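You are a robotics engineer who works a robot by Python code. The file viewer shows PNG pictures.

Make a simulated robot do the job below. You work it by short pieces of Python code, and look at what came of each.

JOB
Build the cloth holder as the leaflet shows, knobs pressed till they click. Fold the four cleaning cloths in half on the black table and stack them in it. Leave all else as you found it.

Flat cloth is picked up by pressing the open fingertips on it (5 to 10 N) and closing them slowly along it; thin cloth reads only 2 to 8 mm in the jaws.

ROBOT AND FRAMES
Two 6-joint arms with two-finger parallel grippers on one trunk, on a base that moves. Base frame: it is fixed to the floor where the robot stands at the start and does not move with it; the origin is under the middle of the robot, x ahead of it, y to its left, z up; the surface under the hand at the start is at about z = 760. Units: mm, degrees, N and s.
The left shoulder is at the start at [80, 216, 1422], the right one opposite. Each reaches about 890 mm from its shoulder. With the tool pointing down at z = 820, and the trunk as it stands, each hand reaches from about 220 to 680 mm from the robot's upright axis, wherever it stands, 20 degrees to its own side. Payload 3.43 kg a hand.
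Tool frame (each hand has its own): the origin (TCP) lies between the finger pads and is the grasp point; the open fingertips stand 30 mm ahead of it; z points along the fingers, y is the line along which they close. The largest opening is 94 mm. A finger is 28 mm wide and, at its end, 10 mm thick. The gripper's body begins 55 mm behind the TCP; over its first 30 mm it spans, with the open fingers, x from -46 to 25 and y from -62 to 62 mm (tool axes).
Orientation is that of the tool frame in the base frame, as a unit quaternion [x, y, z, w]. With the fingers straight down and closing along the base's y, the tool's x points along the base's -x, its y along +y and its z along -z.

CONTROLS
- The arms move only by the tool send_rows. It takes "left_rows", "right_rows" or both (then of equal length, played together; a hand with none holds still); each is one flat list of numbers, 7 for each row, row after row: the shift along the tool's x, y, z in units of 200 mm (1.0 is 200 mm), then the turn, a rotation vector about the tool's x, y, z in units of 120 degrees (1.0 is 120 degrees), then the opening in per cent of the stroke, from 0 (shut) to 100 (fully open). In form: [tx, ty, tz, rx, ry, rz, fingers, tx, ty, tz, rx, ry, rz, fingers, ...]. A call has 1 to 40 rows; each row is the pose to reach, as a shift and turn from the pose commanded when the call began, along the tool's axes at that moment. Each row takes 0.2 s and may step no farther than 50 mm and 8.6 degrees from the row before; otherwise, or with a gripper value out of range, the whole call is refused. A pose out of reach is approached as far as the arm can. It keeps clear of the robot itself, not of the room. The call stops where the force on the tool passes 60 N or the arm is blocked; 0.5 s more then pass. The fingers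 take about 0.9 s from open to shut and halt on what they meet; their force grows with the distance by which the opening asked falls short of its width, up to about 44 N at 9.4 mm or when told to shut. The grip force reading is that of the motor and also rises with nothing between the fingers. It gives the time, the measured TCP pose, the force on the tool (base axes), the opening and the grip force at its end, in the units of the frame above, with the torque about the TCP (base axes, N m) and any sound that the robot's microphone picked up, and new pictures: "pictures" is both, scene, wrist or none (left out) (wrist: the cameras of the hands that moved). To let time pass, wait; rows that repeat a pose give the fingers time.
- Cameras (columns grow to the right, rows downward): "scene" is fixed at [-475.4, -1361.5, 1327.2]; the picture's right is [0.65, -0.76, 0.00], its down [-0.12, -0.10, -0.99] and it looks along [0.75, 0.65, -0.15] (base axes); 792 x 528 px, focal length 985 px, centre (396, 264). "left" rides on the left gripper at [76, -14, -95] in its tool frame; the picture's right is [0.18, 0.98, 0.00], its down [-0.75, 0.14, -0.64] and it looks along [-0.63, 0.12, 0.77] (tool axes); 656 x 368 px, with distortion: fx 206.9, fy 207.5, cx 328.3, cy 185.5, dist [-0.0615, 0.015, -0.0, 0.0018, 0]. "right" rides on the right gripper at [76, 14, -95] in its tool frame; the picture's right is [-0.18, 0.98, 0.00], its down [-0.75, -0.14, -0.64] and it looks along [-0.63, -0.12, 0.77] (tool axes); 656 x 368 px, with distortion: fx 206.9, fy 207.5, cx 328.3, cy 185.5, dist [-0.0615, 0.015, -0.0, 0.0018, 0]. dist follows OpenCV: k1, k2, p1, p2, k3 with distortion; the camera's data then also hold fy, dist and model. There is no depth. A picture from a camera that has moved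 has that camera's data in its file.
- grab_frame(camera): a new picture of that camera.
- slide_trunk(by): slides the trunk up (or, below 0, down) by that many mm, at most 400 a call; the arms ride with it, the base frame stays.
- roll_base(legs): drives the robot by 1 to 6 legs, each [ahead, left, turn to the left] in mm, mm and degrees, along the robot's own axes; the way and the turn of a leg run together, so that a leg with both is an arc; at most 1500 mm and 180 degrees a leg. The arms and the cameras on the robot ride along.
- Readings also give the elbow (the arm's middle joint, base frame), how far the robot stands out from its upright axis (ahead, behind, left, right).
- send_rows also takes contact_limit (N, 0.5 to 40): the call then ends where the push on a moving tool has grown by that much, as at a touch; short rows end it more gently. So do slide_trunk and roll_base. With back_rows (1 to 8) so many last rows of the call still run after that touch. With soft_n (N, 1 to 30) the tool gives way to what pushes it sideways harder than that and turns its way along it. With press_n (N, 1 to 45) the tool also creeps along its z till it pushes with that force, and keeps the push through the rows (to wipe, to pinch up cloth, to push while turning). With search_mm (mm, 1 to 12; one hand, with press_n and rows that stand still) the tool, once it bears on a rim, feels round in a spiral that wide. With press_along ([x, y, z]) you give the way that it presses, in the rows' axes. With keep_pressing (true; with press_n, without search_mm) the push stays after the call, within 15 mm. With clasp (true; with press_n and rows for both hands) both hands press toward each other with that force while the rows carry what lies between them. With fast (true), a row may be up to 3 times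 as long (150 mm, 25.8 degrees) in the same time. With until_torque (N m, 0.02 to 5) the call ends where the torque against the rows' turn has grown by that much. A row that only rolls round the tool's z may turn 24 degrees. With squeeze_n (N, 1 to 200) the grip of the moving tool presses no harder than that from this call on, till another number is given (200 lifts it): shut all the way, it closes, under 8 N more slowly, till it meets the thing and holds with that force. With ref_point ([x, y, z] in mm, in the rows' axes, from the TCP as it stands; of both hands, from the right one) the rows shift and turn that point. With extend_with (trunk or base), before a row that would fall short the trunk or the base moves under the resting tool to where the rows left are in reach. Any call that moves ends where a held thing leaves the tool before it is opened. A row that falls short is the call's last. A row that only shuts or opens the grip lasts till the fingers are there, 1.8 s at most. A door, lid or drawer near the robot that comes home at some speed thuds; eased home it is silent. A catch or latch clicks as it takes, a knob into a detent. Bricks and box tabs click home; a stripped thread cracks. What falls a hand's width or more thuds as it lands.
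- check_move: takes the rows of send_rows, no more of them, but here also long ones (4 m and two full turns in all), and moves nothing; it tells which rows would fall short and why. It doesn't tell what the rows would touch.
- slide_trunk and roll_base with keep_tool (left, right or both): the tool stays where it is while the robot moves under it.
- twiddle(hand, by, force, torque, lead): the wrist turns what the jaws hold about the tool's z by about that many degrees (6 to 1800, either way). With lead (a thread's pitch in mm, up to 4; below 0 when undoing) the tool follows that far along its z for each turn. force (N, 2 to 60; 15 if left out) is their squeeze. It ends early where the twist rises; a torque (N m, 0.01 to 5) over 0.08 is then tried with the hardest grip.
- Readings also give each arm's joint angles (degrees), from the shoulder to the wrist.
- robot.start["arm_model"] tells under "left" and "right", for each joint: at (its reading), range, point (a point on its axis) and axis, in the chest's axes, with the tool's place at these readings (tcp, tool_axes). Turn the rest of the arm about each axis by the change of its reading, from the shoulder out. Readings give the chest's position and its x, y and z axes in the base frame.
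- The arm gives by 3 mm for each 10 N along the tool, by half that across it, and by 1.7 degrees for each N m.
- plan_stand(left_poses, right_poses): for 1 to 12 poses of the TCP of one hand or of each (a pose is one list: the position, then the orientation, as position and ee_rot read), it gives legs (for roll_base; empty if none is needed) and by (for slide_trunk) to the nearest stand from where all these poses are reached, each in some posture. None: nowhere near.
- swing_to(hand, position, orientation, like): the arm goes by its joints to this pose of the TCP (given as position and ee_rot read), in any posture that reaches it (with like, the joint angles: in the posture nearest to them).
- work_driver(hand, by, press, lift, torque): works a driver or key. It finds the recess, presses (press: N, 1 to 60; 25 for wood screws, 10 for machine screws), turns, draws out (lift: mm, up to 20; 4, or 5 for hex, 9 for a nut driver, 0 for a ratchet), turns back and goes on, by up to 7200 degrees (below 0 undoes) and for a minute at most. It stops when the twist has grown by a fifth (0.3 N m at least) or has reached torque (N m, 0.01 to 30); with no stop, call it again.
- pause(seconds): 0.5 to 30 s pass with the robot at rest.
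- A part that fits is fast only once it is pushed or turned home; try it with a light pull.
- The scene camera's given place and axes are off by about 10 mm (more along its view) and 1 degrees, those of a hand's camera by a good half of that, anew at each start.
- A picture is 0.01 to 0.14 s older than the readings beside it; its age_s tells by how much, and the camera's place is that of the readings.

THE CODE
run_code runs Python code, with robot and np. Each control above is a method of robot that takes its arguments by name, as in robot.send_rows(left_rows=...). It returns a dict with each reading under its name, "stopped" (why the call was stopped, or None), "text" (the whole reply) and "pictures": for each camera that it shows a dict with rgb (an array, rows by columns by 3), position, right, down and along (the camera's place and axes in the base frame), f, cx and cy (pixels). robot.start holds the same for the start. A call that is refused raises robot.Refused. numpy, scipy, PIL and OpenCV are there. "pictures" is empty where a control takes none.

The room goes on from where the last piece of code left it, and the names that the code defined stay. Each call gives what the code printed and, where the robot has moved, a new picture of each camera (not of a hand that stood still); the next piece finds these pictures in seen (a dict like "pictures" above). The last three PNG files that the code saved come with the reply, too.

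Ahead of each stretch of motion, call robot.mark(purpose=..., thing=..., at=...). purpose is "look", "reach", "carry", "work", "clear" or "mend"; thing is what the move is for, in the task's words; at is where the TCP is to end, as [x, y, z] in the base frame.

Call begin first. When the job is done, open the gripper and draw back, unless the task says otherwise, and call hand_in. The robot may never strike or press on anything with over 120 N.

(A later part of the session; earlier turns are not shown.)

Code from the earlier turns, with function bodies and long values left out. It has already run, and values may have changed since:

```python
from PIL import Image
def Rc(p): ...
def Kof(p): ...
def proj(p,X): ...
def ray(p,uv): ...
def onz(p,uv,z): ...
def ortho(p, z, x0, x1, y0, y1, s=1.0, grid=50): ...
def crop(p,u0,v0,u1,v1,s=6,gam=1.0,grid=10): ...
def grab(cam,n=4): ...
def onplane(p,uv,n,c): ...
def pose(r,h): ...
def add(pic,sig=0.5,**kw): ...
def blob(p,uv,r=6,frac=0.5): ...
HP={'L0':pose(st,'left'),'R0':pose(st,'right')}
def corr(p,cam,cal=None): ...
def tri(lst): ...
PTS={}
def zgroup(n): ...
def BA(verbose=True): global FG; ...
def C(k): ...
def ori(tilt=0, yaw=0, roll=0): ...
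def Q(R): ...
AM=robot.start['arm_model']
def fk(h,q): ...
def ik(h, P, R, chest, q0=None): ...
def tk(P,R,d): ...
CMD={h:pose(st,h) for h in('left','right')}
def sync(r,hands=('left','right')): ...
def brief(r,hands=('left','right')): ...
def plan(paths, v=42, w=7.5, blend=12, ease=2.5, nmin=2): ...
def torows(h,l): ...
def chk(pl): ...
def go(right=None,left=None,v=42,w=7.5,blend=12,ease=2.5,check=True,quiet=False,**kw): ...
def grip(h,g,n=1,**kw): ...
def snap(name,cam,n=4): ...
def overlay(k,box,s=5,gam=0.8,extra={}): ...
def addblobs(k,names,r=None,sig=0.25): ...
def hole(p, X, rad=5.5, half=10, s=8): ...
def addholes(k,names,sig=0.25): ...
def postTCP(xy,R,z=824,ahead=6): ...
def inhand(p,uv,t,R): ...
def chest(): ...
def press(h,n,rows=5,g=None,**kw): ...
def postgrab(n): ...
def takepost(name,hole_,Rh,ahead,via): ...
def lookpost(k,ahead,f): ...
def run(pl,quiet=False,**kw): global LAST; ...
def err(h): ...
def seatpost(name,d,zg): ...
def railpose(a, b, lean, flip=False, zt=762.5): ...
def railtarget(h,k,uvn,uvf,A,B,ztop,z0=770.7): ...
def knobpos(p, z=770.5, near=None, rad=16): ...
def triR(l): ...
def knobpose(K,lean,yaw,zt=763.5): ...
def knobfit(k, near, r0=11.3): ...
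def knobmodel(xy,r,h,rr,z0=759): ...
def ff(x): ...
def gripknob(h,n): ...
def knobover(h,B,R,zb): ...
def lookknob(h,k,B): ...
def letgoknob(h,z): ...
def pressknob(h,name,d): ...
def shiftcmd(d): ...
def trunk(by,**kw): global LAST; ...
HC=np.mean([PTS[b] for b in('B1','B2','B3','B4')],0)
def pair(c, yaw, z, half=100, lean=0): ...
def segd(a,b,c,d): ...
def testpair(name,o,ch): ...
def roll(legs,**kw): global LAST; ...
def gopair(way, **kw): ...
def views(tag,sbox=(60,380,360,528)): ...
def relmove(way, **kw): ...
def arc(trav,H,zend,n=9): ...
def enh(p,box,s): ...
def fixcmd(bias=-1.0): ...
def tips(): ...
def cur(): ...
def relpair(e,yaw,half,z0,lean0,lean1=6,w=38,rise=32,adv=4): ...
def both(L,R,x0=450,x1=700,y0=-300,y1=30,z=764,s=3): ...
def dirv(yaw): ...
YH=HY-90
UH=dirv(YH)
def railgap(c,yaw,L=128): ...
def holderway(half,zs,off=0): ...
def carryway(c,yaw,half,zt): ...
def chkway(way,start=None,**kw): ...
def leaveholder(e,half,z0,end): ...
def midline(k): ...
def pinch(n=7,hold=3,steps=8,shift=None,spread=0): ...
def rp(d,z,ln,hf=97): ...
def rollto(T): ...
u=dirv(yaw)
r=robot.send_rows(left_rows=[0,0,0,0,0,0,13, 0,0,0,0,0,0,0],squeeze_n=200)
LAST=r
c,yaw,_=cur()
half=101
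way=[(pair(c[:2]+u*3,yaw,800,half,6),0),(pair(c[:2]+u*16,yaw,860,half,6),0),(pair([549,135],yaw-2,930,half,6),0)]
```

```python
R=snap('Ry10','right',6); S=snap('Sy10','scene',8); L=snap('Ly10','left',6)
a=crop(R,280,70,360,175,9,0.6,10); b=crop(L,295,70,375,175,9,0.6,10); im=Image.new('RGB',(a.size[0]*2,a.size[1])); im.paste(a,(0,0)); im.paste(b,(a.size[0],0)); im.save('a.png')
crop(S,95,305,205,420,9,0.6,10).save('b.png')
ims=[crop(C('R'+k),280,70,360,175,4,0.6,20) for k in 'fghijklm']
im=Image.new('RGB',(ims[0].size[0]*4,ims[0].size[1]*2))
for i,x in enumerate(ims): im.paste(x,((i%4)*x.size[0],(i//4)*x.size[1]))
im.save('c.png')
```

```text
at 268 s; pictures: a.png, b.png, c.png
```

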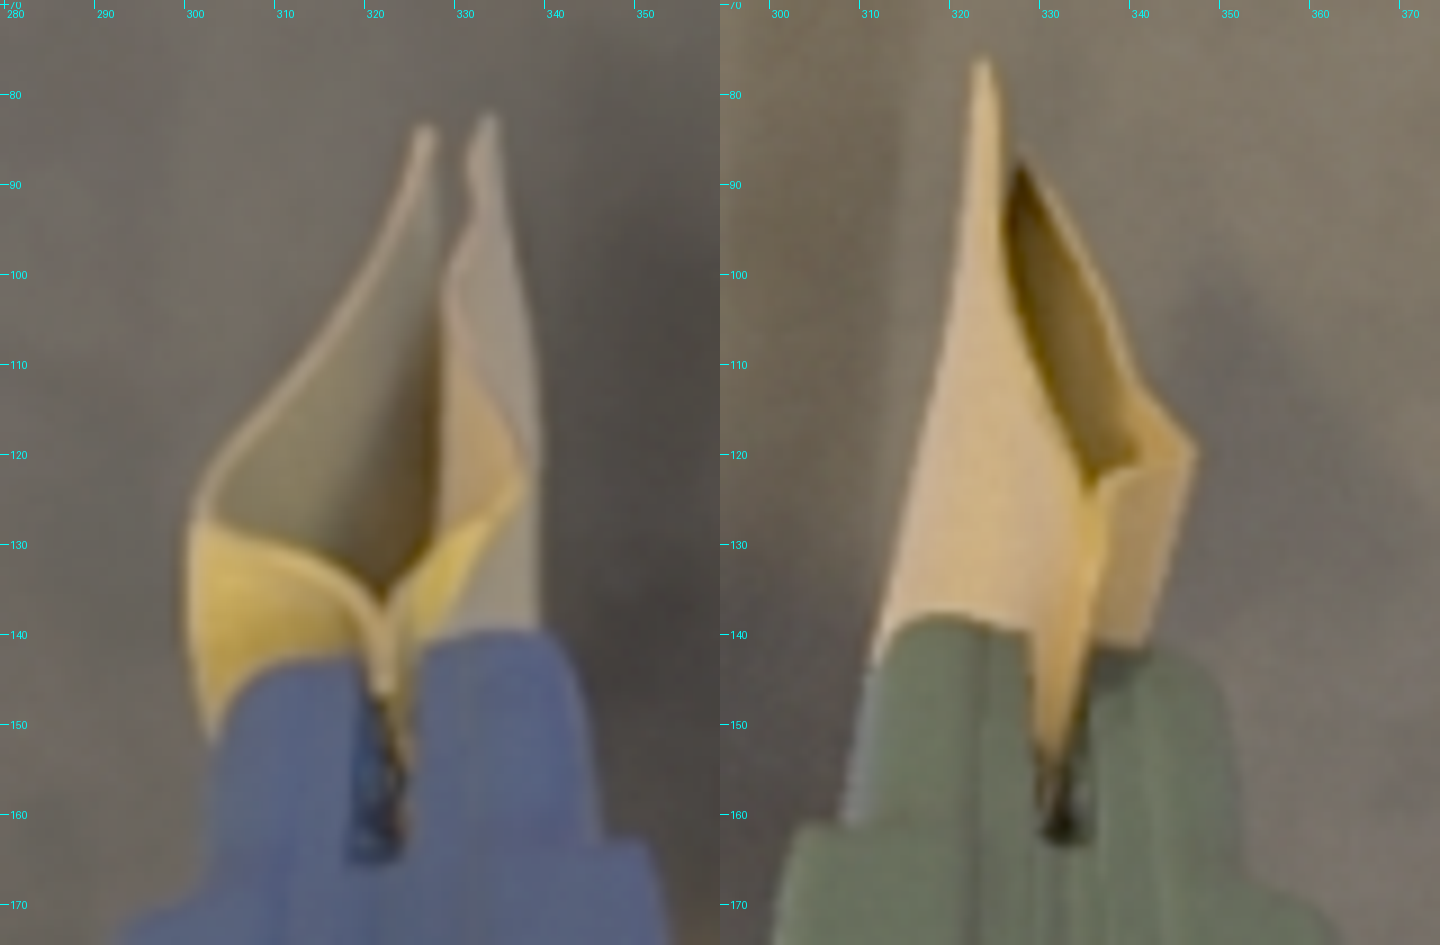

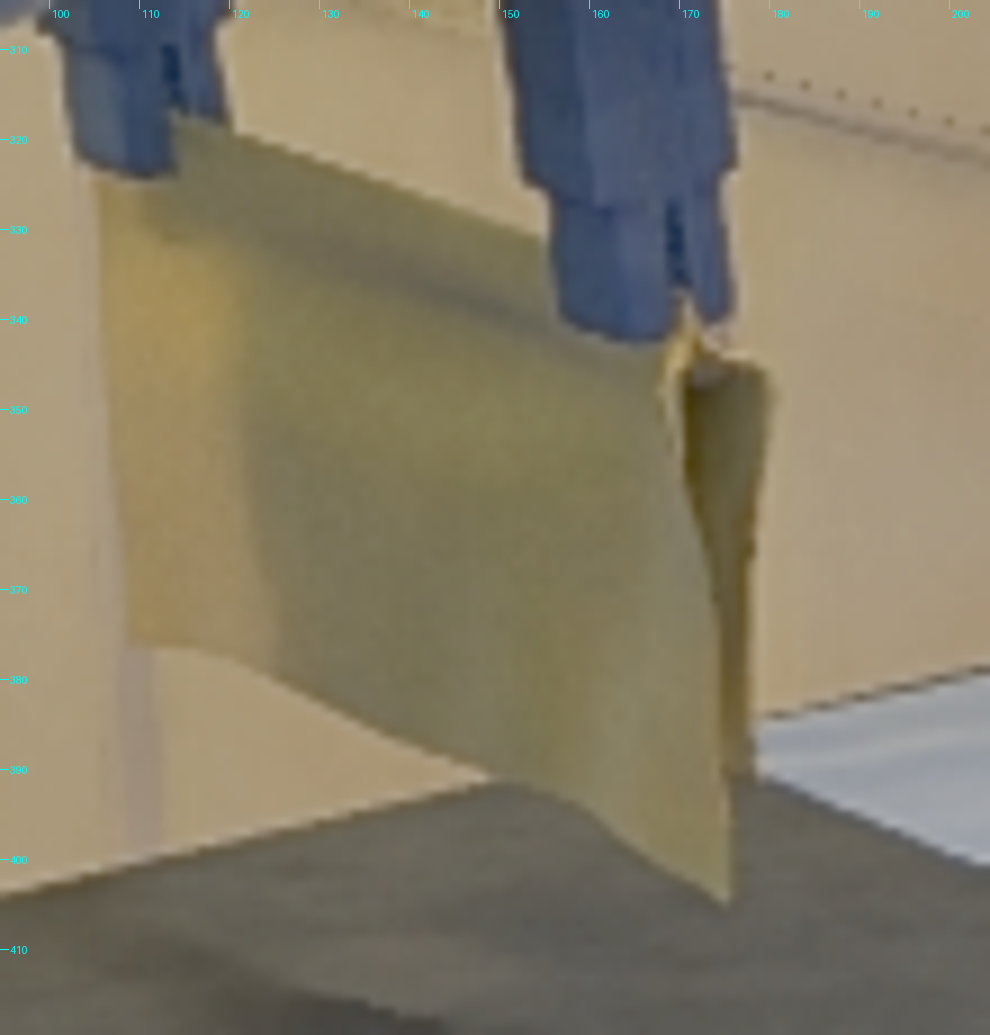

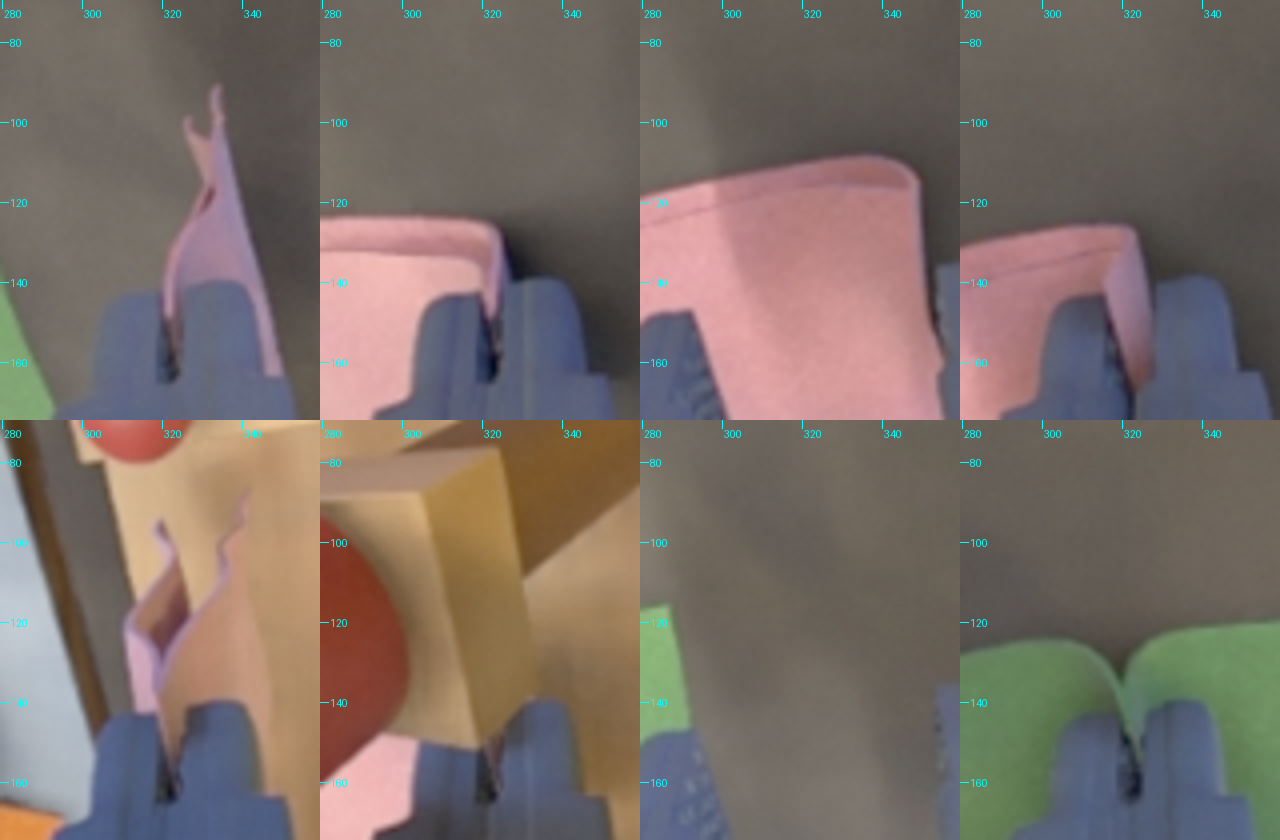

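```python
robot.mark(purpose='carry',thing='folded yellow cleaning cloth',at=[float(x) for x in CMD['right'][0]+[-6.6,-279,0]])
r=rollto([187.5,-144])
fixcmd()
def pair2(c,yaw,z,half,ll,lr): return {'left':pair(c,yaw,z,half,ll)['left'],'right':pair(c,yaw,z,half,lr)['right']}
print(cur())
```

```text
left [551.7 -38.3 958.5] F [-1.7 -3.6 -1. ] w 2.4 g 44.3 J [  -8.  -17.    0.  131.   -1. -109.  -76.]
right [ 528.3 -239.3  959.1] F [-0.2  2.8  0. ] w 2.4 g 18.2 J [ -37.   -3.    0.  119.   -3. -110.  -61.]
time_s: 270.2 | robot x, y, heading: [187.0, -142.5, -12.8] | chest position: [184.2, -142.9, 1421.8]
left off by [ 1.  -0.1 -1.3] [-0.33, 0.01, -0.13]
right off by [-1.1 -0.2 -0.7] [0.32, -0.03, -0.09]
(array([ 543.1, -139.1,  930. ]), np.float64(-6.64036335200899), np.float64(101.17875271024052))
at 271 s; pictures: scene, right, left
```

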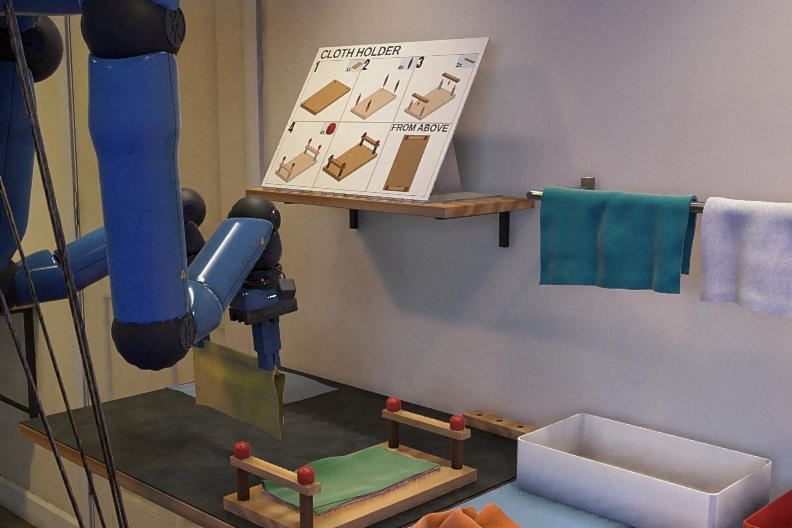

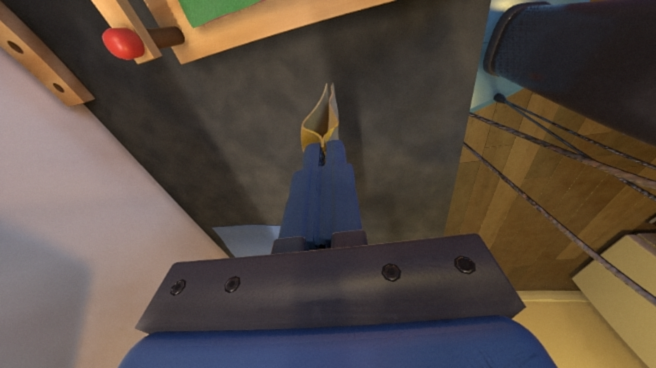

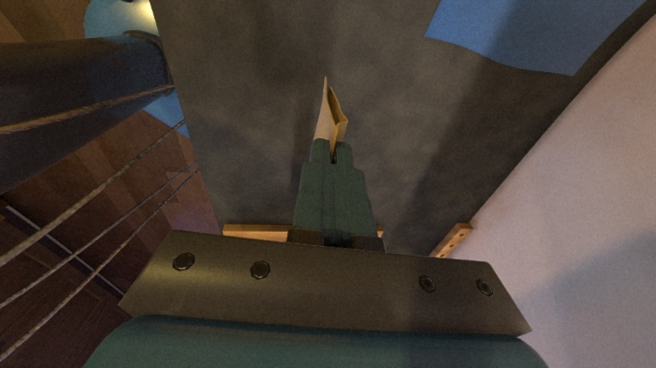

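```python
half=101; zs=790
eh=HC[:2]-UH*51
def hp(d,z,ll,lr): return pair2(eh+UH*d,YH,z,half,ll,lr)
way=[(pair2([543,-168],-24,933,half,6,6),0),(pair2([548,-232],-60,934,half,6,2),0),(pair2([549,-300],-90,934,half,6,-8),0),(hp(0,934,6,-18),0),(hp(80,927,6,-32),0),(hp(112,920,6,-38),0)]
pl=plan({h:[(o[h][0],o[h][1],g) for o,g in way] for h in('left','right')},v=32,ease=3)
print(len(pl['left']),chk(pl)[:900])
ch=chest()
for o,g in way[3:]: testpair('w',o,ch)
for d,z,ll,lr in ((114,905,6,-38),(95,879,10,-25),(55,844,18,0),(20,819,26,20),(0,807,30,30)): testpair(str(d),hp(d,z,ll,lr),ch)
```

```text
21 right hand would fall short: row 16, 17, 18, 19, 20, 21 (row 16: joint 5 at its end (1 is at the shoulder); short by 7.0 mm and 1.0 degrees; no clear posture reaches the last pose from here; it does with the base -200.0 mm ahead and 0.0 to the left; it does with the tool turned by [-30.0, 2.0, 0.0] degrees about the base axes; with extend_with the robot looks for a place from which the rows are in reach)
w  l [ -36.   27.   78.    4. -101. -134.] e0 r [   0.  -18.  131.   20. -115.   -1.] e0 gap 202
w  l [ -42.   39.   58.    4.  -92. -129.] e0 r [  26.  -15.  121.   30. -115.  -23.] e31 gap 203
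w  l [ -44.   45.   45.    4.  -85. -127.] e0 r [  34.  -12.  114.   33. -115.  -29.] e46 gap 203
114  l [ -44.   46.   40.    4.  -81. -127.] e0 r [  34.  -11.  111.   32. -115.  -31.] e39 gap 203
95  l [ -42.   39.   47.    6.  -79. -130.] e0 r [  26.  -12.  114.   23. -115.  -28.] e2 gap 203
55  l [ -37.   28.   59.   13.  -74. -136.] e0 r [ -4. -20. 119.   0. -98.  -5.] e0 gap 196
20  l [ -31.   21.   64.   21.  -69. -144.] e0 r [ -32.  -17.  109.  -19. -100.   20.] e0 gap 150
0  l [ -28.   17.   66.   26.  -66. -150.] e0 r [ -43.  -12.  100.  -25. -104.   31.] e0 gap 128
at 271 s; pictures: scene
```

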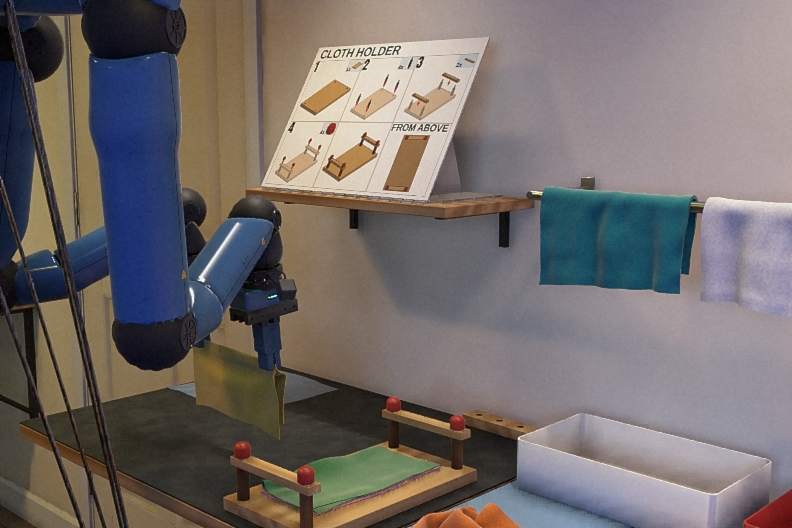

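```python
print(ch)
for dz in (0,25,45):
    c2=list(ch); c2[2]+=dz
    print('dz',dz)
    for d,z,ll,lr in ((112,918,6,-10),(112,918,6,-18),(112,918,10,-25),(114,905,10,-22),(114,905,10,-30),(105,892,10,-30),(95,879,10,-30)): testpair('%d %d %d'%(d,z,lr),hp(d,z,ll,lr),np.array(c2))
```

```text
[ 184.2 -142.9 1421.8  -12.8]
dz 0
112 918 -10  l [ -44.   45.   44.    4.  -85. -127.] e0 r [  18.  -15.  127.   10. -115.  -23.] e6 gap 202
112 918 -18  l [ -44.   45.   44.    4.  -85. -127.] e0 r [  24.  -14.  124.   17. -115.  -26.] e16 gap 202
112 918 -25  l [ -43.   42.   50.    6.  -84. -128.] e0 r [  28.  -13.  121.   23. -115.  -28.] e26 gap 203
114 905 -22  l [ -43.   42.   46.    6.  -81. -128.] e0 r [  27.  -13.  120.   20. -115.  -28.] e15 gap 203
114 905 -30  l [ -43.   42.   46.    6.  -81. -128.] e0 r [  31.  -12.  116.   26. -115.  -30.] e27 gap 203
105 892 -30  l [ -42.   41.   47.    6.  -80. -129.] e0 r [  30.  -12.  114.   26. -115.  -29.] e18 gap 203
95 879 -30  l [ -42.   39.   47.    6.  -79. -130.] e0 r [  28.  -12.  112.   26. -115.  -29.] e9 gap 203
dz 25
112 918 -10  l [ -44.   47.   37.    4.  -79. -128.] e0 r [  18.  -15.  123.   10. -112.  -24.] e0 gap 202
112 918 -18  l [ -44.   47.   37.    4.  -79. -128.] e0 r [  24.  -13.  119.   17. -115.  -27.] e3 gap 202
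112 918 -25  l [ -43.   43.   44.    6.  -79. -129.] e0 r [  28.  -12.  116.   22. -115.  -29.] e13 gap 203
114 905 -22  l [ -43.   44.   39.    6.  -75. -129.] e0 r [  27.  -11.  115.   20. -115.  -30.] e2 gap 203
114 905 -30  l [ -43.   44.   39.    6.  -75. -129.] e0 r [  31.  -10.  111.   25. -115.  -32.] e14 gap 203
105 892 -30  l [ -42.   43.   39.    6.  -74. -130.] e0 r [  30.  -10.  109.   25. -115.  -32.] e5 gap 203
95 879 -30  l [ -42.   41.   39.    7.  -73. -131.] e0 r [  29.  -10.  107.   26. -114.  -31.] e0 gap 203
dz 45
112 918 -10  l [ -44.   49.   28.    4.  -72. -128.] e0 r [  18.  -15.  119.    9. -109.  -25.] e0 gap 202
112 918 -18  l [ -44.   49.   28.    4.  -72. -128.] e0 r [  24.  -13.  116.   16. -112.  -28.] e0 gap 202
112 918 -25  l [ -43.   44.   38.    6.  -74. -129.] e0 r [  28.  -11.  112.   22. -115.  -31.] e2 gap 203
114 905 -22  l [ -43.   46.   31.    7.  -69. -130.] e0 r [  27.  -11.  111.   19. -112.  -31.] e0 gap 203
114 905 -30  l [ -43.   46.   31.    7.  -69. -130.] e0 r [  31.   -9.  106.   25. -115.  -33.] e3 gap 203
105 892 -30  l [ -42.   45.   31.    7.  -68. -130.] e0 r [  30.   -9.  105.   25. -113.  -33.] e0 gap 203
95 879 -30  l [ -42.   44.   31.    7.  -67. -131.] e0 r [  29.  -10.  103.   25. -110.  -33.] e0 gap 203
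at 271 s; pictures: none, as the robot has not moved
```

```python
for hd,dx,dy in ((-22,0,0),(-28,0,0),(-28,-15,0),(-34,-10,0)):
    c2=np.array(ch,float); c2[3]=hd; c2[0]+=dx; c2[1]+=dy
    print('heading',hd,dx,dy)
    for d,z,ll,lr in ((80,927,6,-30),(112,918,6,-36),(114,905,6,-38),(95,879,10,-30),(55,844,18,0),(0,807,30,30),(-24,839,26,26)): testpair('%d %d %d'%(d,z,lr),hp(d,z,ll,lr),c2)
print(AM['left']['range'],AM['right']['range'])
```

```text
heading -22 0 0
80 927 -30  l [ -34.   32.   70.    4.  -97. -127.] e0 r [  12.  -10.  118.   30. -115.  -18.] e24 gap 203
112 918 -36  l [ -36.   37.   60.    4.  -92. -126.] e0 r [  19.   -7.  110.   33. -115.  -24.] e34 gap 203
114 905 -38  l [ -36.   37.   57.    3.  -89. -126.] e0 r [  21.   -5.  106.   34. -115.  -26.] e30 gap 203
95 879 -30  l [ -34.   31.   62.    6.  -85. -128.] e0 r [  15.   -6.  107.   28. -115.  -24.] e3 gap 203
55 844 0  l [ -28.   21.   70.   12.  -78. -134.] e0 r [ -15.  -14.  114.    0. -100.   -4.] e0 gap 197
0 807 30  l [ -19.   11.   75.   25.  -68. -148.] e0 r [ -49.   -7.   95.  -26. -103.   28.] e0 gap 127
-24 839 26  l [ -18.    9.   84.   21.  -78. -145.] e0 r [ -50.   -7.  102.  -23. -108.   27.] e0 gap 120
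heading -28 0 0
80 927 -30  l [ -28.   27.   77.    4. -100. -127.] e0 r [   4.   -6.  114.   30. -115.  -16.] e21 gap 203
112 918 -36  l [ -30.   32.   68.    3.  -95. -125.] e0 r [  11.   -3.  106.   34. -115.  -22.] e29 gap 203
114 905 -38  l [ -30.   32.   65.    3.  -93. -125.] e0 r [  13.   -2.  102.   35. -115.  -24.] e25 gap 203
95 879 -30  l [ -28.   27.   69.    6.  -88. -127.] e0 r [   7.   -3.  104.   28. -115.  -22.] e0 gap 203
55 844 0  l [ -23.   17.   76.   12.  -80. -134.] e0 r [ -21.  -10.  111.    0. -100.   -3.] e0 gap 198
0 807 30  l [ -13.    6.   80.   25.  -69. -148.] e0 r [ -53.   -4.   92.  -27. -102.   26.] e0 gap 125
-24 839 26  l [ -12.    5.   89.   21.  -79. -145.] e0 r [ -54.   -4.   99.  -24. -107.   25.] e0 gap 119
heading -28 -15 0
80 927 -30  l [ -27.   29.   75.    4.  -99. -128.] e0 r [   3.   -3.  112.   31. -115.  -15.] e18 gap 203
112 918 -36  l [ -29.   33.   65.    4.  -94. -126.] e0 r [  10.   -0.  104.   35. -115.  -21.] e26 gap 203
114 905 -38  l [ -29.   34.   63.    4.  -91. -126.] e0 r [  11.    1.  100.   36. -115.  -23.] e21 gap 203
95 879 -30  l [ -27.   28.   67.    6.  -87. -129.] e0 r [   5.   -1.  102.   28. -114.  -21.] e0 gap 203
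55 844 0  l [ -21.   19.   74.   13.  -80. -135.] e0 r [ -21.   -8.  108.    0. -100.   -3.] e0 gap 195
0 807 30  l [ -11.    8.   78.   26.  -69. -150.] e0 r [ -52.   -2.   90.  -27. -101.   25.] e0 gap 122
-24 839 26  l [ -10.    7.   87.   22.  -79. -147.] e0 r [ -53.   -2.   97.  -24. -107.   24.] e0 gap 115
heading -34 -10 0
80 927 -30  l [ -21.   24.   82.    4. -102. -127.] e0 r [  -4.   -0.  108.   31. -115.  -14.] e16 gap 203
112 918 -36  l [ -24.   28.   74.    4.  -97. -125.] e0 r [   3.    3.  100.   35. -115.  -20.] e22 gap 203
114 905 -38  l [ -24.   28.   71.    4.  -95. -125.] e0 r [   4.    4.   96.   36. -115.  -22.] e17 gap 203
95 879 -30  l [ -21.   23.   75.    6.  -90. -128.] e0 r [  -2.    2.   98.   28. -113.  -20.] e0 gap 203
55 844 0  l [ -16.   14.   81.   13.  -82. -134.] e0 r [ -27.   -5.  105.    0. -100.   -3.] e0 gap 196
0 807 30  l [  -5.    4.   83.   26.  -71. -150.] e0 r [ -56.    1.   87.  -27. -100.   23.] e0 gap 120
-24 839 26  l [  -4.    2.   92.   22.  -80. -147.] e0 r [ -57.    1.   94.  -24. -106.   22.] e0 gap 114
[[-107.0, 107.0], [-66.0, 124.0], [0.0, 0.0], [2.0, 147.0], [-164.0, 164.0], [-115.0, 115.0], [-172.0, 172.0]] [[-107.0, 107.0], [-66.0, 124.0], [0.0, 0.0], [2.0, 147.0], [-164.0, 164.0], [-115.0, 115.0], [-172.0, 172.0]]
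at 271 s; pictures: none, as the robot has not moved
```

```python
for dz in (50,60):
    c2=np.array(ch,float); c2[2]+=dz; print(dz)
    for d,z,ll,lr in ((0,934,6,-12),(80,926,10,-24),(112,917,12,-27),(114,905,12,-31),(95,879,13,-30),(55,844,18,-5),(20,819,26,18),(0,807,30,28),(-24,839,26,26)): testpair('%d %d %d'%(d,z,lr),hp(d,z,ll,lr),c2)
```

```text
50
0 934 -12  l [ -36.   27.   71.    4.  -93. -134.] e0 r [  -6.  -20.  125.   12. -105.   -0.] e0 gap 194
80 926 -24  l [ -41.   37.   52.    6.  -81. -131.] e0 r [  22.  -14.  116.   22. -113.  -25.] e0 gap 203
112 917 -27  l [ -42.   42.   39.    8.  -72. -130.] e0 r [  30.  -10.  110.   23. -115.  -32.] e2 gap 203
114 905 -31  l [ -42.   44.   33.    8.  -68. -131.] e0 r [  32.   -8.  105.   25. -115.  -34.] e2 gap 203
95 879 -30  l [ -41.   41.   34.    9.  -66. -133.] e0 r [  29.  -10.  102.   25. -110.  -33.] e0 gap 203
55 844 -5  l [ -37.   32.   44.   14.  -63. -139.] e0 r [  1. -19. 109.   5. -90. -10.] e0 gap 202
20 819 18  l [ -31.   24.   50.   23.  -58. -149.] e0 r [-30. -16. 100. -17. -90.  22.] e0 gap 160
0 807 28  l [ -28.   21.   50.   29.  -56. -156.] e0 r [-42. -11.  91. -23. -95.  33.] e0 gap 143
-24 839 26  l [ -27.   17.   64.   23.  -67. -150.] e0 r [ -44.  -11.   97.  -21. -101.   34.] e0 gap 127
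60
0 934 -12  l [ -36.   27.   69.    4.  -91. -134.] e0 r [  -6.  -20.  123.   12. -103.   -1.] e0 gap 194
80 926 -24  l [ -41.   37.   49.    7.  -79. -131.] e0 r [  22.  -14.  114.   22. -112.  -26.] e0 gap 203
112 917 -27  l [ -42.   44.   35.    8.  -70. -131.] e0 r [  30.  -10.  108.   23. -114.  -32.] e0 gap 203
114 905 -31  l [ -42.   46.   28.    8.  -65. -131.] e0 r [  32.   -8.  103.   25. -114.  -35.] e0 gap 203
95 879 -30  l [ -41.   43.   29.    9.  -62. -133.] e0 r [  29.  -10.  100.   24. -108.  -34.] e0 gap 203
55 844 -5  l [ -37.   33.   40.   14.  -60. -140.] e0 r [  1. -19. 107.   5. -89. -10.] e0 gap 202
20 819 18  l [ -31.   25.   46.   24.  -56. -150.] e0 r [-30. -16.  98. -17. -89.  22.] e0 gap 162
0 807 28  l [ -28.   22.   47.   30.  -53. -158.] e0 r [-42. -11.  88. -23. -93.  34.] e0 gap 146
-24 839 26  l [ -27.   17.   62.   23.  -65. -151.] e0 r [-44. -11.  95. -21. -99.  34.] e0 gap 129
at 271 s; pictures: none, as the robot has not moved
```

```python
robot.mark(purpose='carry',thing='folded yellow cleaning cloth',at=[float(x) for x in hp(112,917,12,-27)['right'][0]])
r=trunk(58)
way=[(pair2([544,-170],-24,975,half,6,6),0),(pair2([548,-232],-60,955,half,6,2),0),(pair2([549,-300],-90,940,half,6,-5),0),(hp(0,934,6,-12),0),(hp(80,926,10,-23),0),(hp(112,917,12,-26.5),0)]
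gopair(way,v=32,ease=3)
err('left'); err('right')
L,R,S=views('y11',(200,330,500,528))
```

```text
left [ 551.7  -37.5 1016.1] F [ 0.  -2.3  0.8] w 2.4 g 44.2 J [  -8.  -17.    0.  131.   -1. -109.  -76.]
right [ 528.5 -238.2 1016.9] F [ 2.   3.2 -0.3] w 2.4 g 18.1 J [ -37.   -3.    0.  119.   -3. -110.  -61.]
time_s: 272.0 | robot x, y, heading: [187.0, -142.1, -12.8] | chest position: [184.2, -141.7, 1479.9]
left off by [ 0.   0.8 -1.5] [-0.49, 0.02, -0.14]
right off by [ 0.2  1.1 -1.3] [0.4, -0.11, -0.09]
left [ 638.6 -468.3  947.7] F [-3.1  2.6 -0.1] w 2.4 g 44.1 J [ -42.   43.    0.   37.    8.  -71. -130.]
right [ 437.6 -474.6  941.8] F [ 2.  -1.5 -0.2] w 2.4 g 18.3 J [  30.  -10.    0.  108.   23. -114.  -32.]
time_s: 277.0 | left joints allow a turn about the tool's z of: [40.0, -300.0] | right joints allow a turn about the tool's z of: [200.0, -140.0] | robot x, y, heading: [187.0, -142.1, -12.8] | chest position: [184.2, -141.5, 1479.9]
left off by [-1.4  0.3  1.4] [-0.29, 0.09, -0.08]
right off by [ 0.4  1.3 -2. ] [0.35, -0.12, -0.06]
at 278 s; pictures: scene, right, left, a.png, b.png
```

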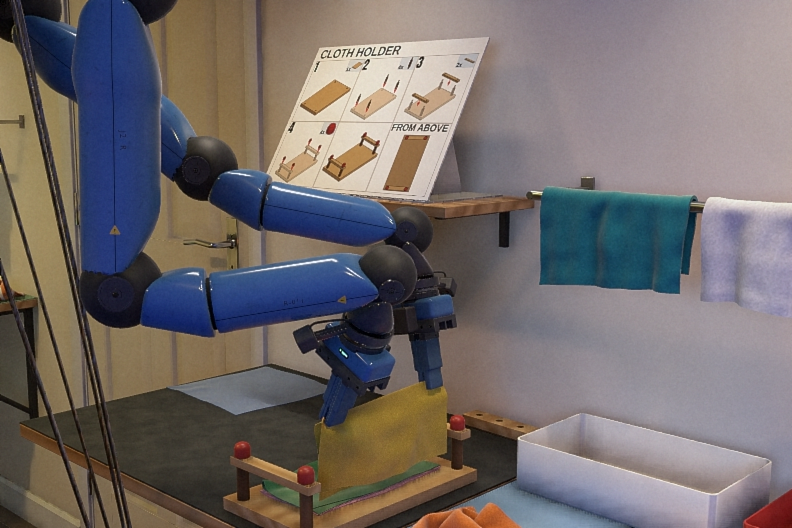

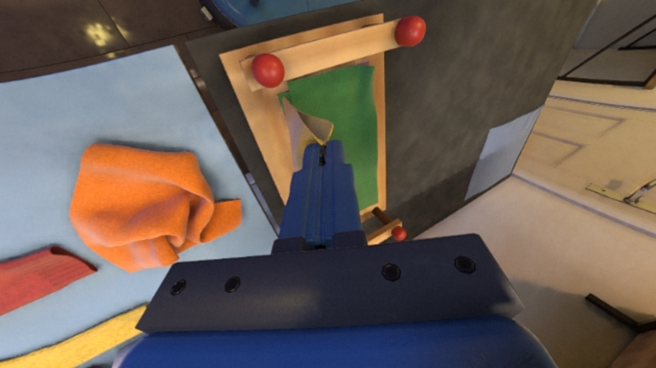

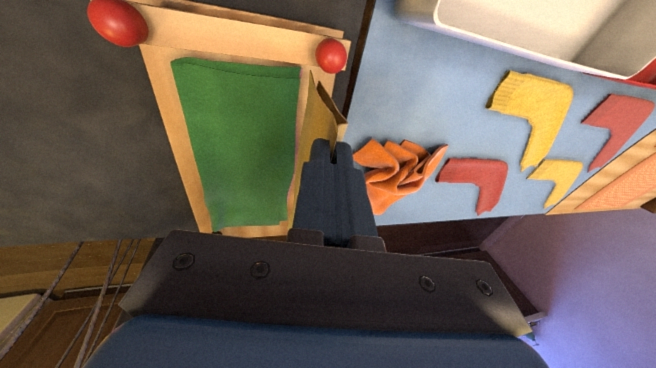

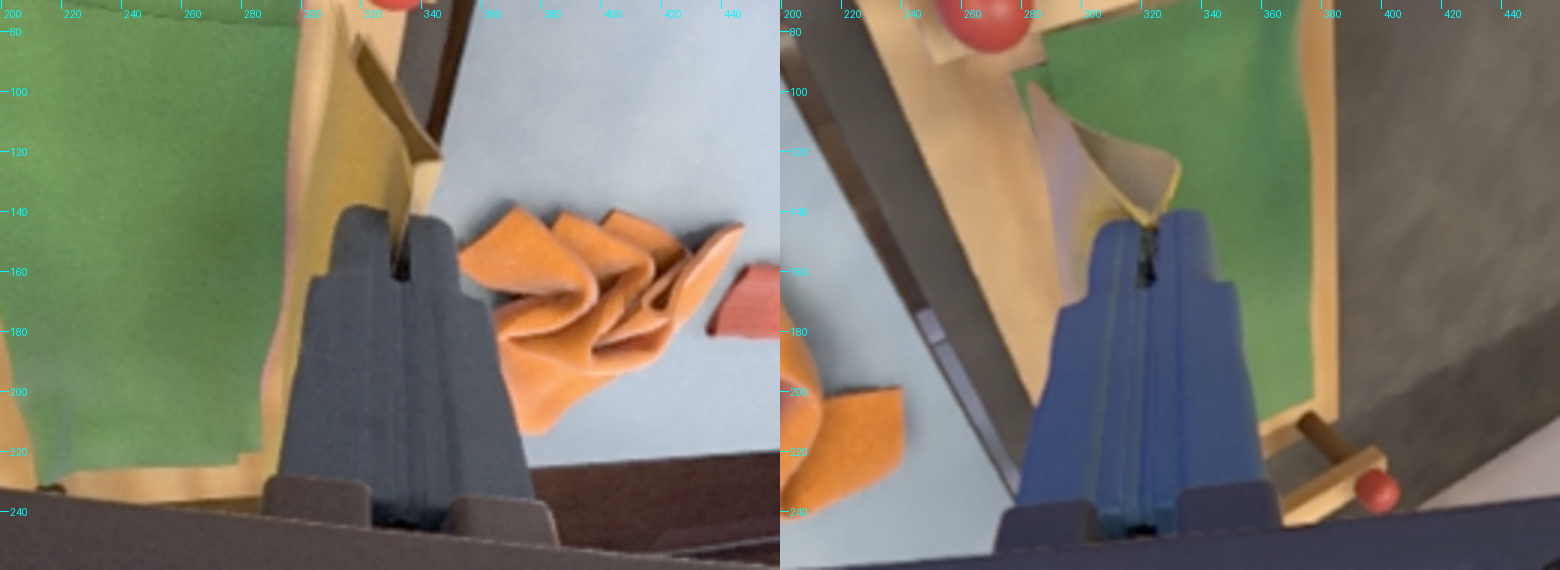

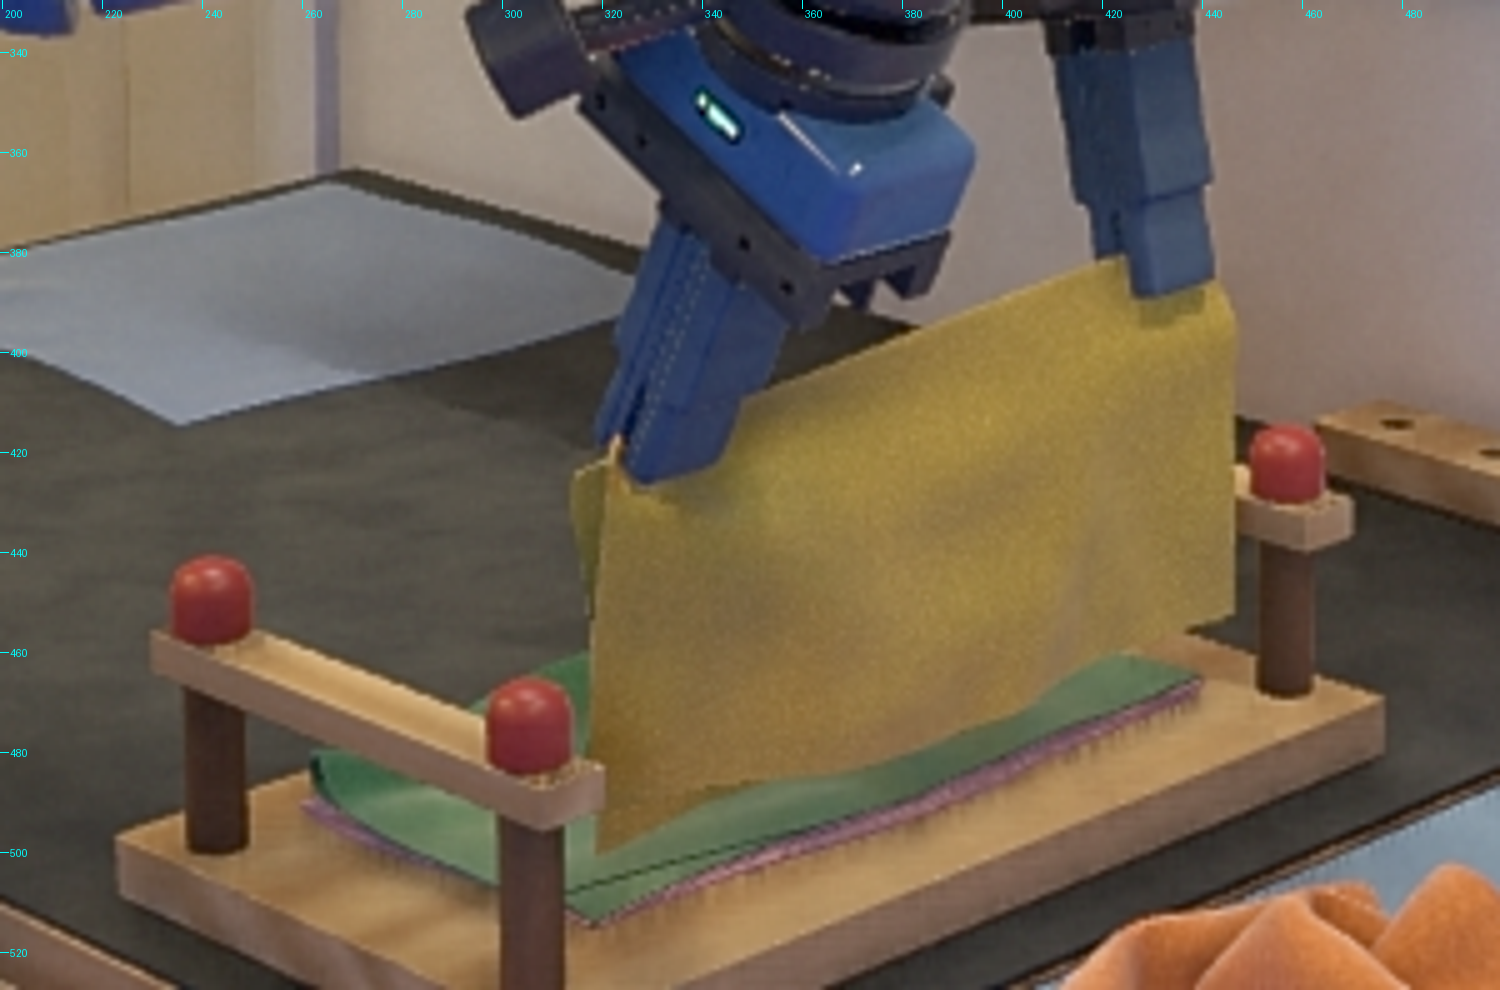

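```python
way=[(hp(d,z,ll,lr),0) for d,z,ll,lr in ((113,905,12,-26),(95,880,13,-18),(55,846,18,2),(20,823,26,20),(-1,812,30,28))]
robot.mark(purpose='carry',thing='folded yellow cleaning cloth',at=[float(x) for x in way[-1][0]['right'][0]])
gopair(way,v=18,blend=10)
L,R,S=views('y12',(200,380,500,528))
```

```text
left [ 646.  -347.1  837.8] F [-3.1  0.6  0.9] w 2.4 g 44.3 J [ -28.   21.    0.   50.   29.  -55. -156.]
right [ 446.5 -334.   836.6] F [ 2.3 -0.3  0.7] w 2.4 g 18.6 J [-42. -11.   0.  90. -23. -94.  34.]
time_s: 280.7 | left joints allow a turn about the tool's z of: [10.0, -330.0] | right joints allow a turn about the tool's z of: [130.0, -200.0] | robot x, y, heading: [187.0, -142.1, -12.8] | chest position: [184.4, -142.0, 1479.9]
at 281 s; pictures: scene, right, left, a.png, b.png
```

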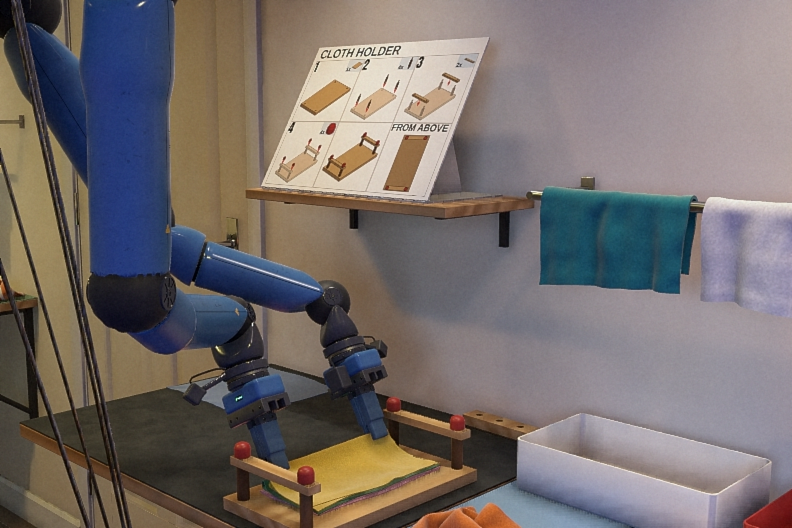

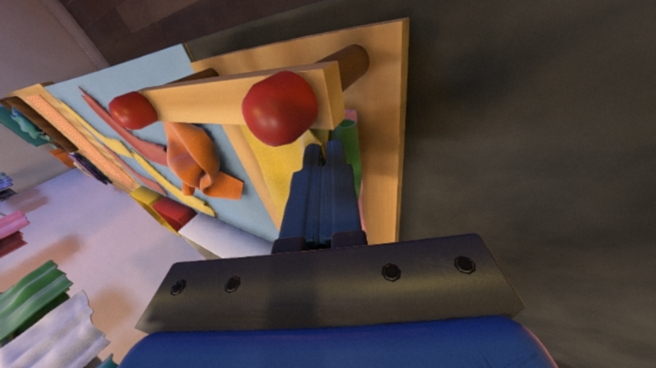

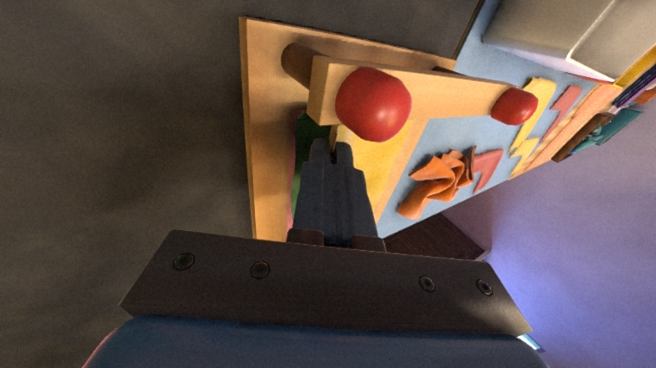

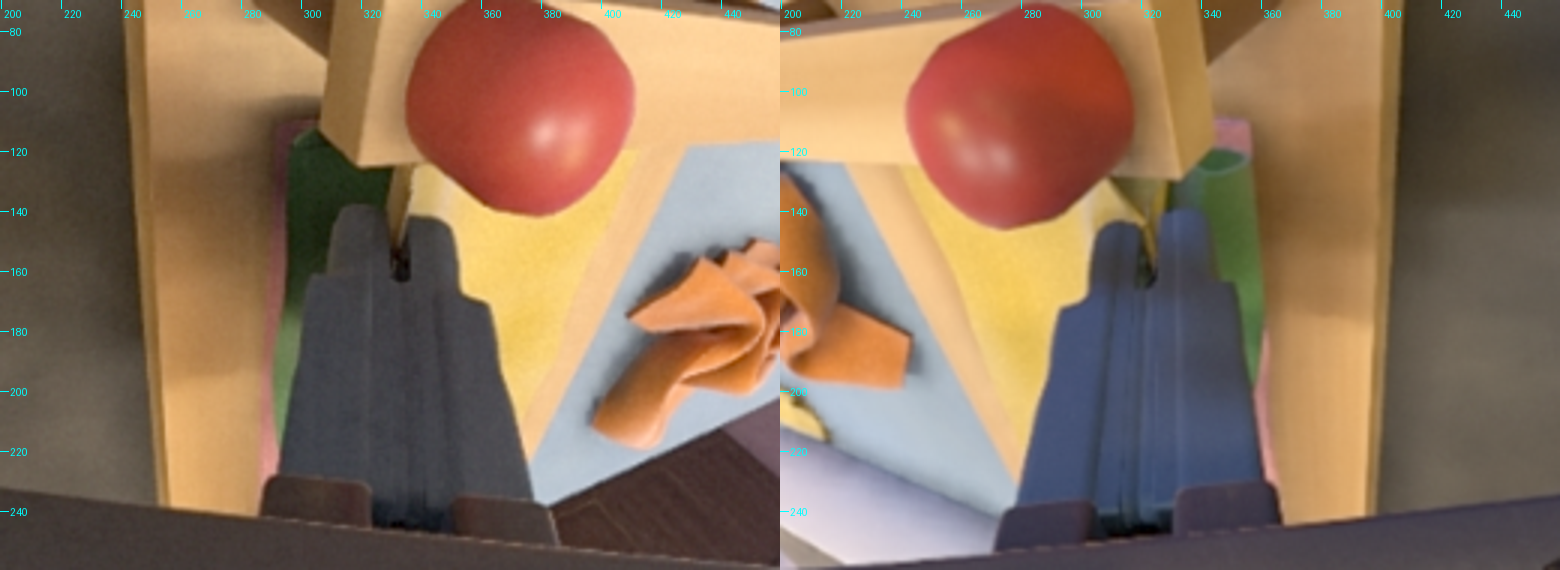

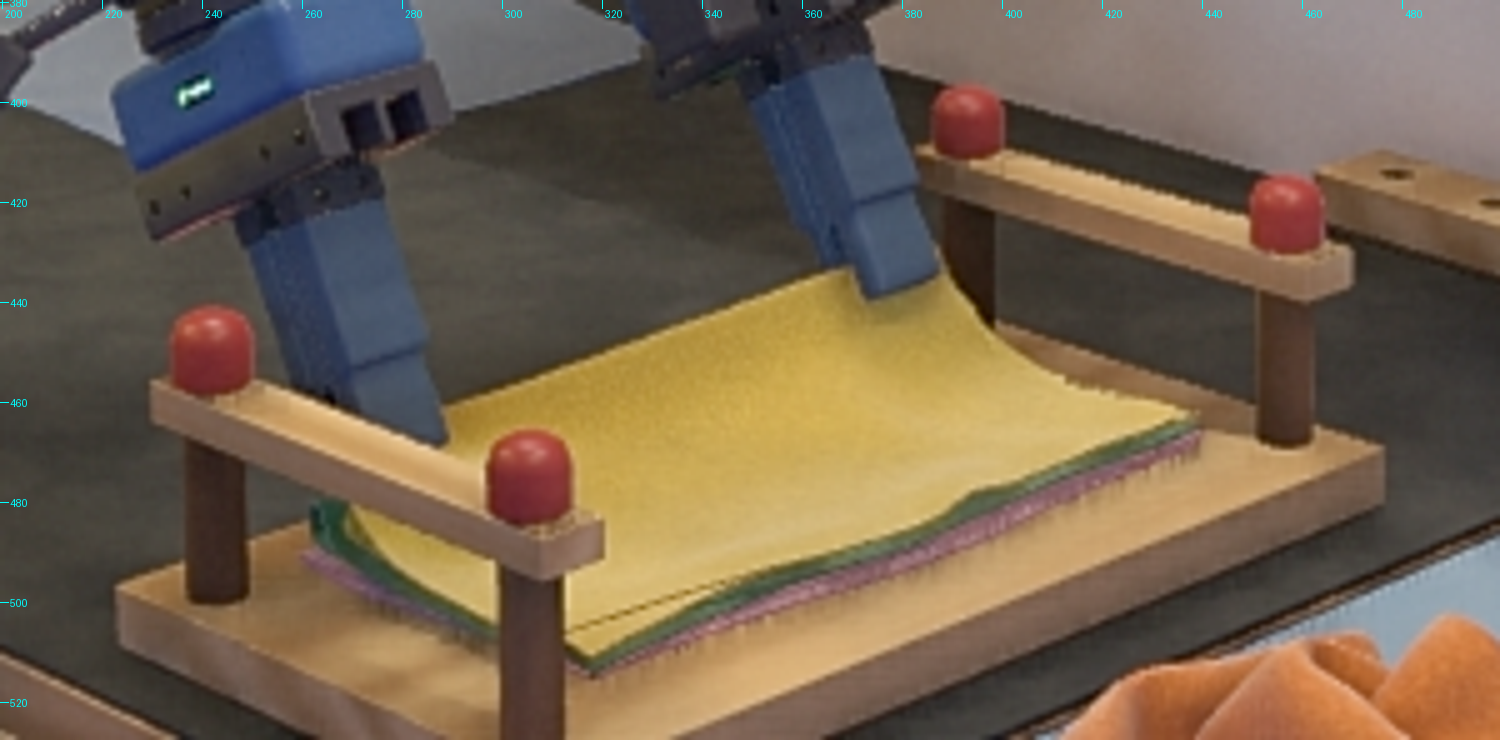

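```python
cb,yb=midline('b'); print(cb,yb); ub=dirv(yb)
def bluepath(cb,yb,half=101.5,sh=-25):
    ub=dirv(yb); nb=dirv(yb+90)
    return [(pair(cb+ub*d+nb*s*sh,yb,z,half,ln),0) for d,s,z,ln in((0,0,800,2),(-10,0,850,10),(-34,.1,886,18),(-70,.6,895,20),(-100,1,888,20),(-115,1,873,20),(-139,1,846,21),(-180,1,812,24),(-215,1,788,27),(-238,1,777,30))]
for bx,by,cz in((205,110,1380),(215,110,1380),(215,110,1350),(215,120,1400)):
    c2=np.array([bx-2.5,by,cz,-12.8]); print(c2)
    testpair('pinch',pair(cb,yb,759,101),c2)
    bp=bluepath(cb,yb)
    for i in(2,3,9): testpair('p%d'%i,bp[i][0],c2)
print([k for k in PTS])
```

```text
[821.1 140.1] -5.976036705940231
[ 202.5  110.  1380.   -12.8]
pinch  l [  6.  27.  55.  -0. -82. -89.] e0 r [-28.  51.  12.   0. -59. -69.] e22 gap 202
p2  l [  5.   9. 103.  -1. -93. -88.] e0 r [-32.  24.  80.  -8. -88. -66.] e0 gap 203
p3  l [  3.   2. 112.  -1. -94. -87.] e0 r [-33.  17.  92.  -9. -91. -65.] e0 gap 203
p9  l [ -6. -31. 115.  -8. -55. -75.] e0 r [-50. -12. 102. -22. -69. -43.] e0 gap 203
[ 212.5  110.  1380.   -12.8]
pinch  l [  6.  25.  59.  -0. -83. -89.] e0 r [-28.  50.  12.   0. -60. -69.] e16 gap 202
p2  l [  5.   7. 105.  -1. -94. -88.] e0 r [-33.  23.  83.  -8. -89. -65.] e0 gap 203
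p3  l [  3.   1. 113.  -1. -94. -86.] e0 r [-34.  16.  94.  -9. -92. -65.] e0 gap 203
p9  l [ -7. -33. 116.  -8. -54. -73.] e0 r [-51. -13. 103. -22. -69. -41.] e0 gap 203
[ 212.5  110.  1350.   -12.8]
pinch  l [  6.  24.  66.  -0. -90. -89.] e0 r [-28.  53.  12.   0. -65. -69.] e4 gap 202
p2  l [  5.   9. 108.  -1. -99. -88.] e0 r [-33.  24.  87.  -8. -94. -66.] e0 gap 203
p3  l [   3.    3.  117.   -1. -100.  -86.] e0 r [-34.  17.  98.  -9. -97. -66.] e0 gap 203
p9  l [ -7. -34. 122.  -8. -59. -74.] e0 r [-51. -13. 109. -21. -74. -43.] e0 gap 203
[ 212.5  120.  1400.   -12.8]
pinch  l [  4.  26.  52.  -0. -79. -88.] e0 r [-27.  49.  12.   0. -57. -69.] e23 gap 202
p2  l [  4.   7. 102.  -1. -90. -87.] e0 r [-31.  22.  81.  -7. -86. -66.] e0 gap 203
p3  l [  1.   0. 110.  -2. -91. -85.] e0 r [-32.  15.  92.  -8. -89. -66.] e0 gap 203
p9  l [-11. -31. 111. -11. -52. -68.] e0 r [-50. -14. 100. -22. -65. -41.] e0 gap 203
['B1', 'B2', 'B3', 'B4', 'Bc1', 'Bc2', 'Bc3', 'Bc4', 'P1', 'P2', 'P3', 'P4', 'RA1', 'RA2', 'RB1', 'RB2', 'c_b_fl', 'c_b_fr', 'c_b_nl', 'c_b_nr', 'c_g_fl', 'c_g_nl', 'c_g_nr', 'c_p_fl', 'c_p_fr', 'c_p_nl', 'c_p_nr', 'c_y_fl', 'c_y_fr', 'c_y_nl', 'c_y_nr', 'c_g_fr']
at 281 s; pictures: none, as the robot has not moved
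```

```python
for bx,by,hd,cz in((215,125,-4,1422),(215,125,-4,1390),(215,140,-4,1390),(215,140,-6,1370),(218,150,-4,1400)):
    c2=np.array([bx-2.5,by,cz,hd]); print(c2)
    testpair('pinch',pair(cb,yb,759,101),c2)
    bp=bluepath(cb,yb)
    for i in(2,9): testpair('p%d'%i,bp[i][0],c2)
for k in ('Lm','Ln'): print(k,HP[k][0])
```

```text
[ 212.5  125.  1422.    -4. ]
pinch  l [ -6.  44.  16.  -0. -60. -86.] e0 r [-18.  46.  12.   0. -57. -70.] e10 gap 202
p2  l [ -7.  12.  91.  -2. -85. -85.] e0 r [-23.  15.  86.  -7. -85. -66.] e0 gap 203
p9  l [-22. -25. 104. -13. -51. -65.] e0 r [-44. -18.  99. -24. -61. -36.] e0 gap 203
[ 212.5  125.  1390.    -4. ]
pinch  l [ -6.  35.  40.  -0. -75. -86.] e0 r [-18.  41.  27.   0. -69. -70.] e0 gap 202
p2  l [ -7.  12.  96.  -2. -91. -85.] e0 r [-23.  16.  91.  -7. -90. -67.] e0 gap 203
p9  l [-22. -26. 110. -12. -56. -66.] e0 r [-44. -19. 106. -23. -66. -39.] e0 gap 203
[ 212.5  140.  1390.    -4. ]
pinch  l [ -8.  35.  39.  -0. -74. -84.] e0 r [-17.  40.  31.   0. -70. -71.] e0 gap 202
p2  l [ -9.  13.  95.  -2. -90. -83.] e0 r [-21.  15.  92.  -7. -91. -68.] e0 gap 203
p9  l [-26. -25. 110. -14. -58. -62.] e0 r [-41. -21. 107. -22. -65. -42.] e0 gap 203
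[ 212.5  140.  1370.    -6. ]
pinch  l [ -6.  31.  50.  -0. -81. -84.] e0 r [-19.  39.  35.   0. -75. -71.] e0 gap 202
p2  l [ -7.  12. 100.  -2. -94. -83.] e0 r [-23.  17.  93.  -7. -93. -69.] e0 gap 203
p9  l [-24. -27. 115. -13. -61. -62.] e0 r [-42. -20. 110. -21. -68. -44.] e0 gap 203
[ 215.5  150.  1400.    -4. ]
pinch  l [ -9.  37.  34.  -0. -71. -83.] e0 r [-16.  40.  29.   0. -68. -72.] e0 gap 202
p2  l [-11.  13.  94.  -3. -89. -82.] e0 r [-20.  14.  92.  -7. -89. -69.] e0 gap 203
p9  l [-29. -24. 107. -16. -57. -58.] e0 r [-39. -22. 106. -22. -62. -43.] e0 gap 203
Lm [812.3 -48.7 791.8]
Ln [593.5 -30.  802.3]
at 281 s; pictures: none, as the robot has not moved
```

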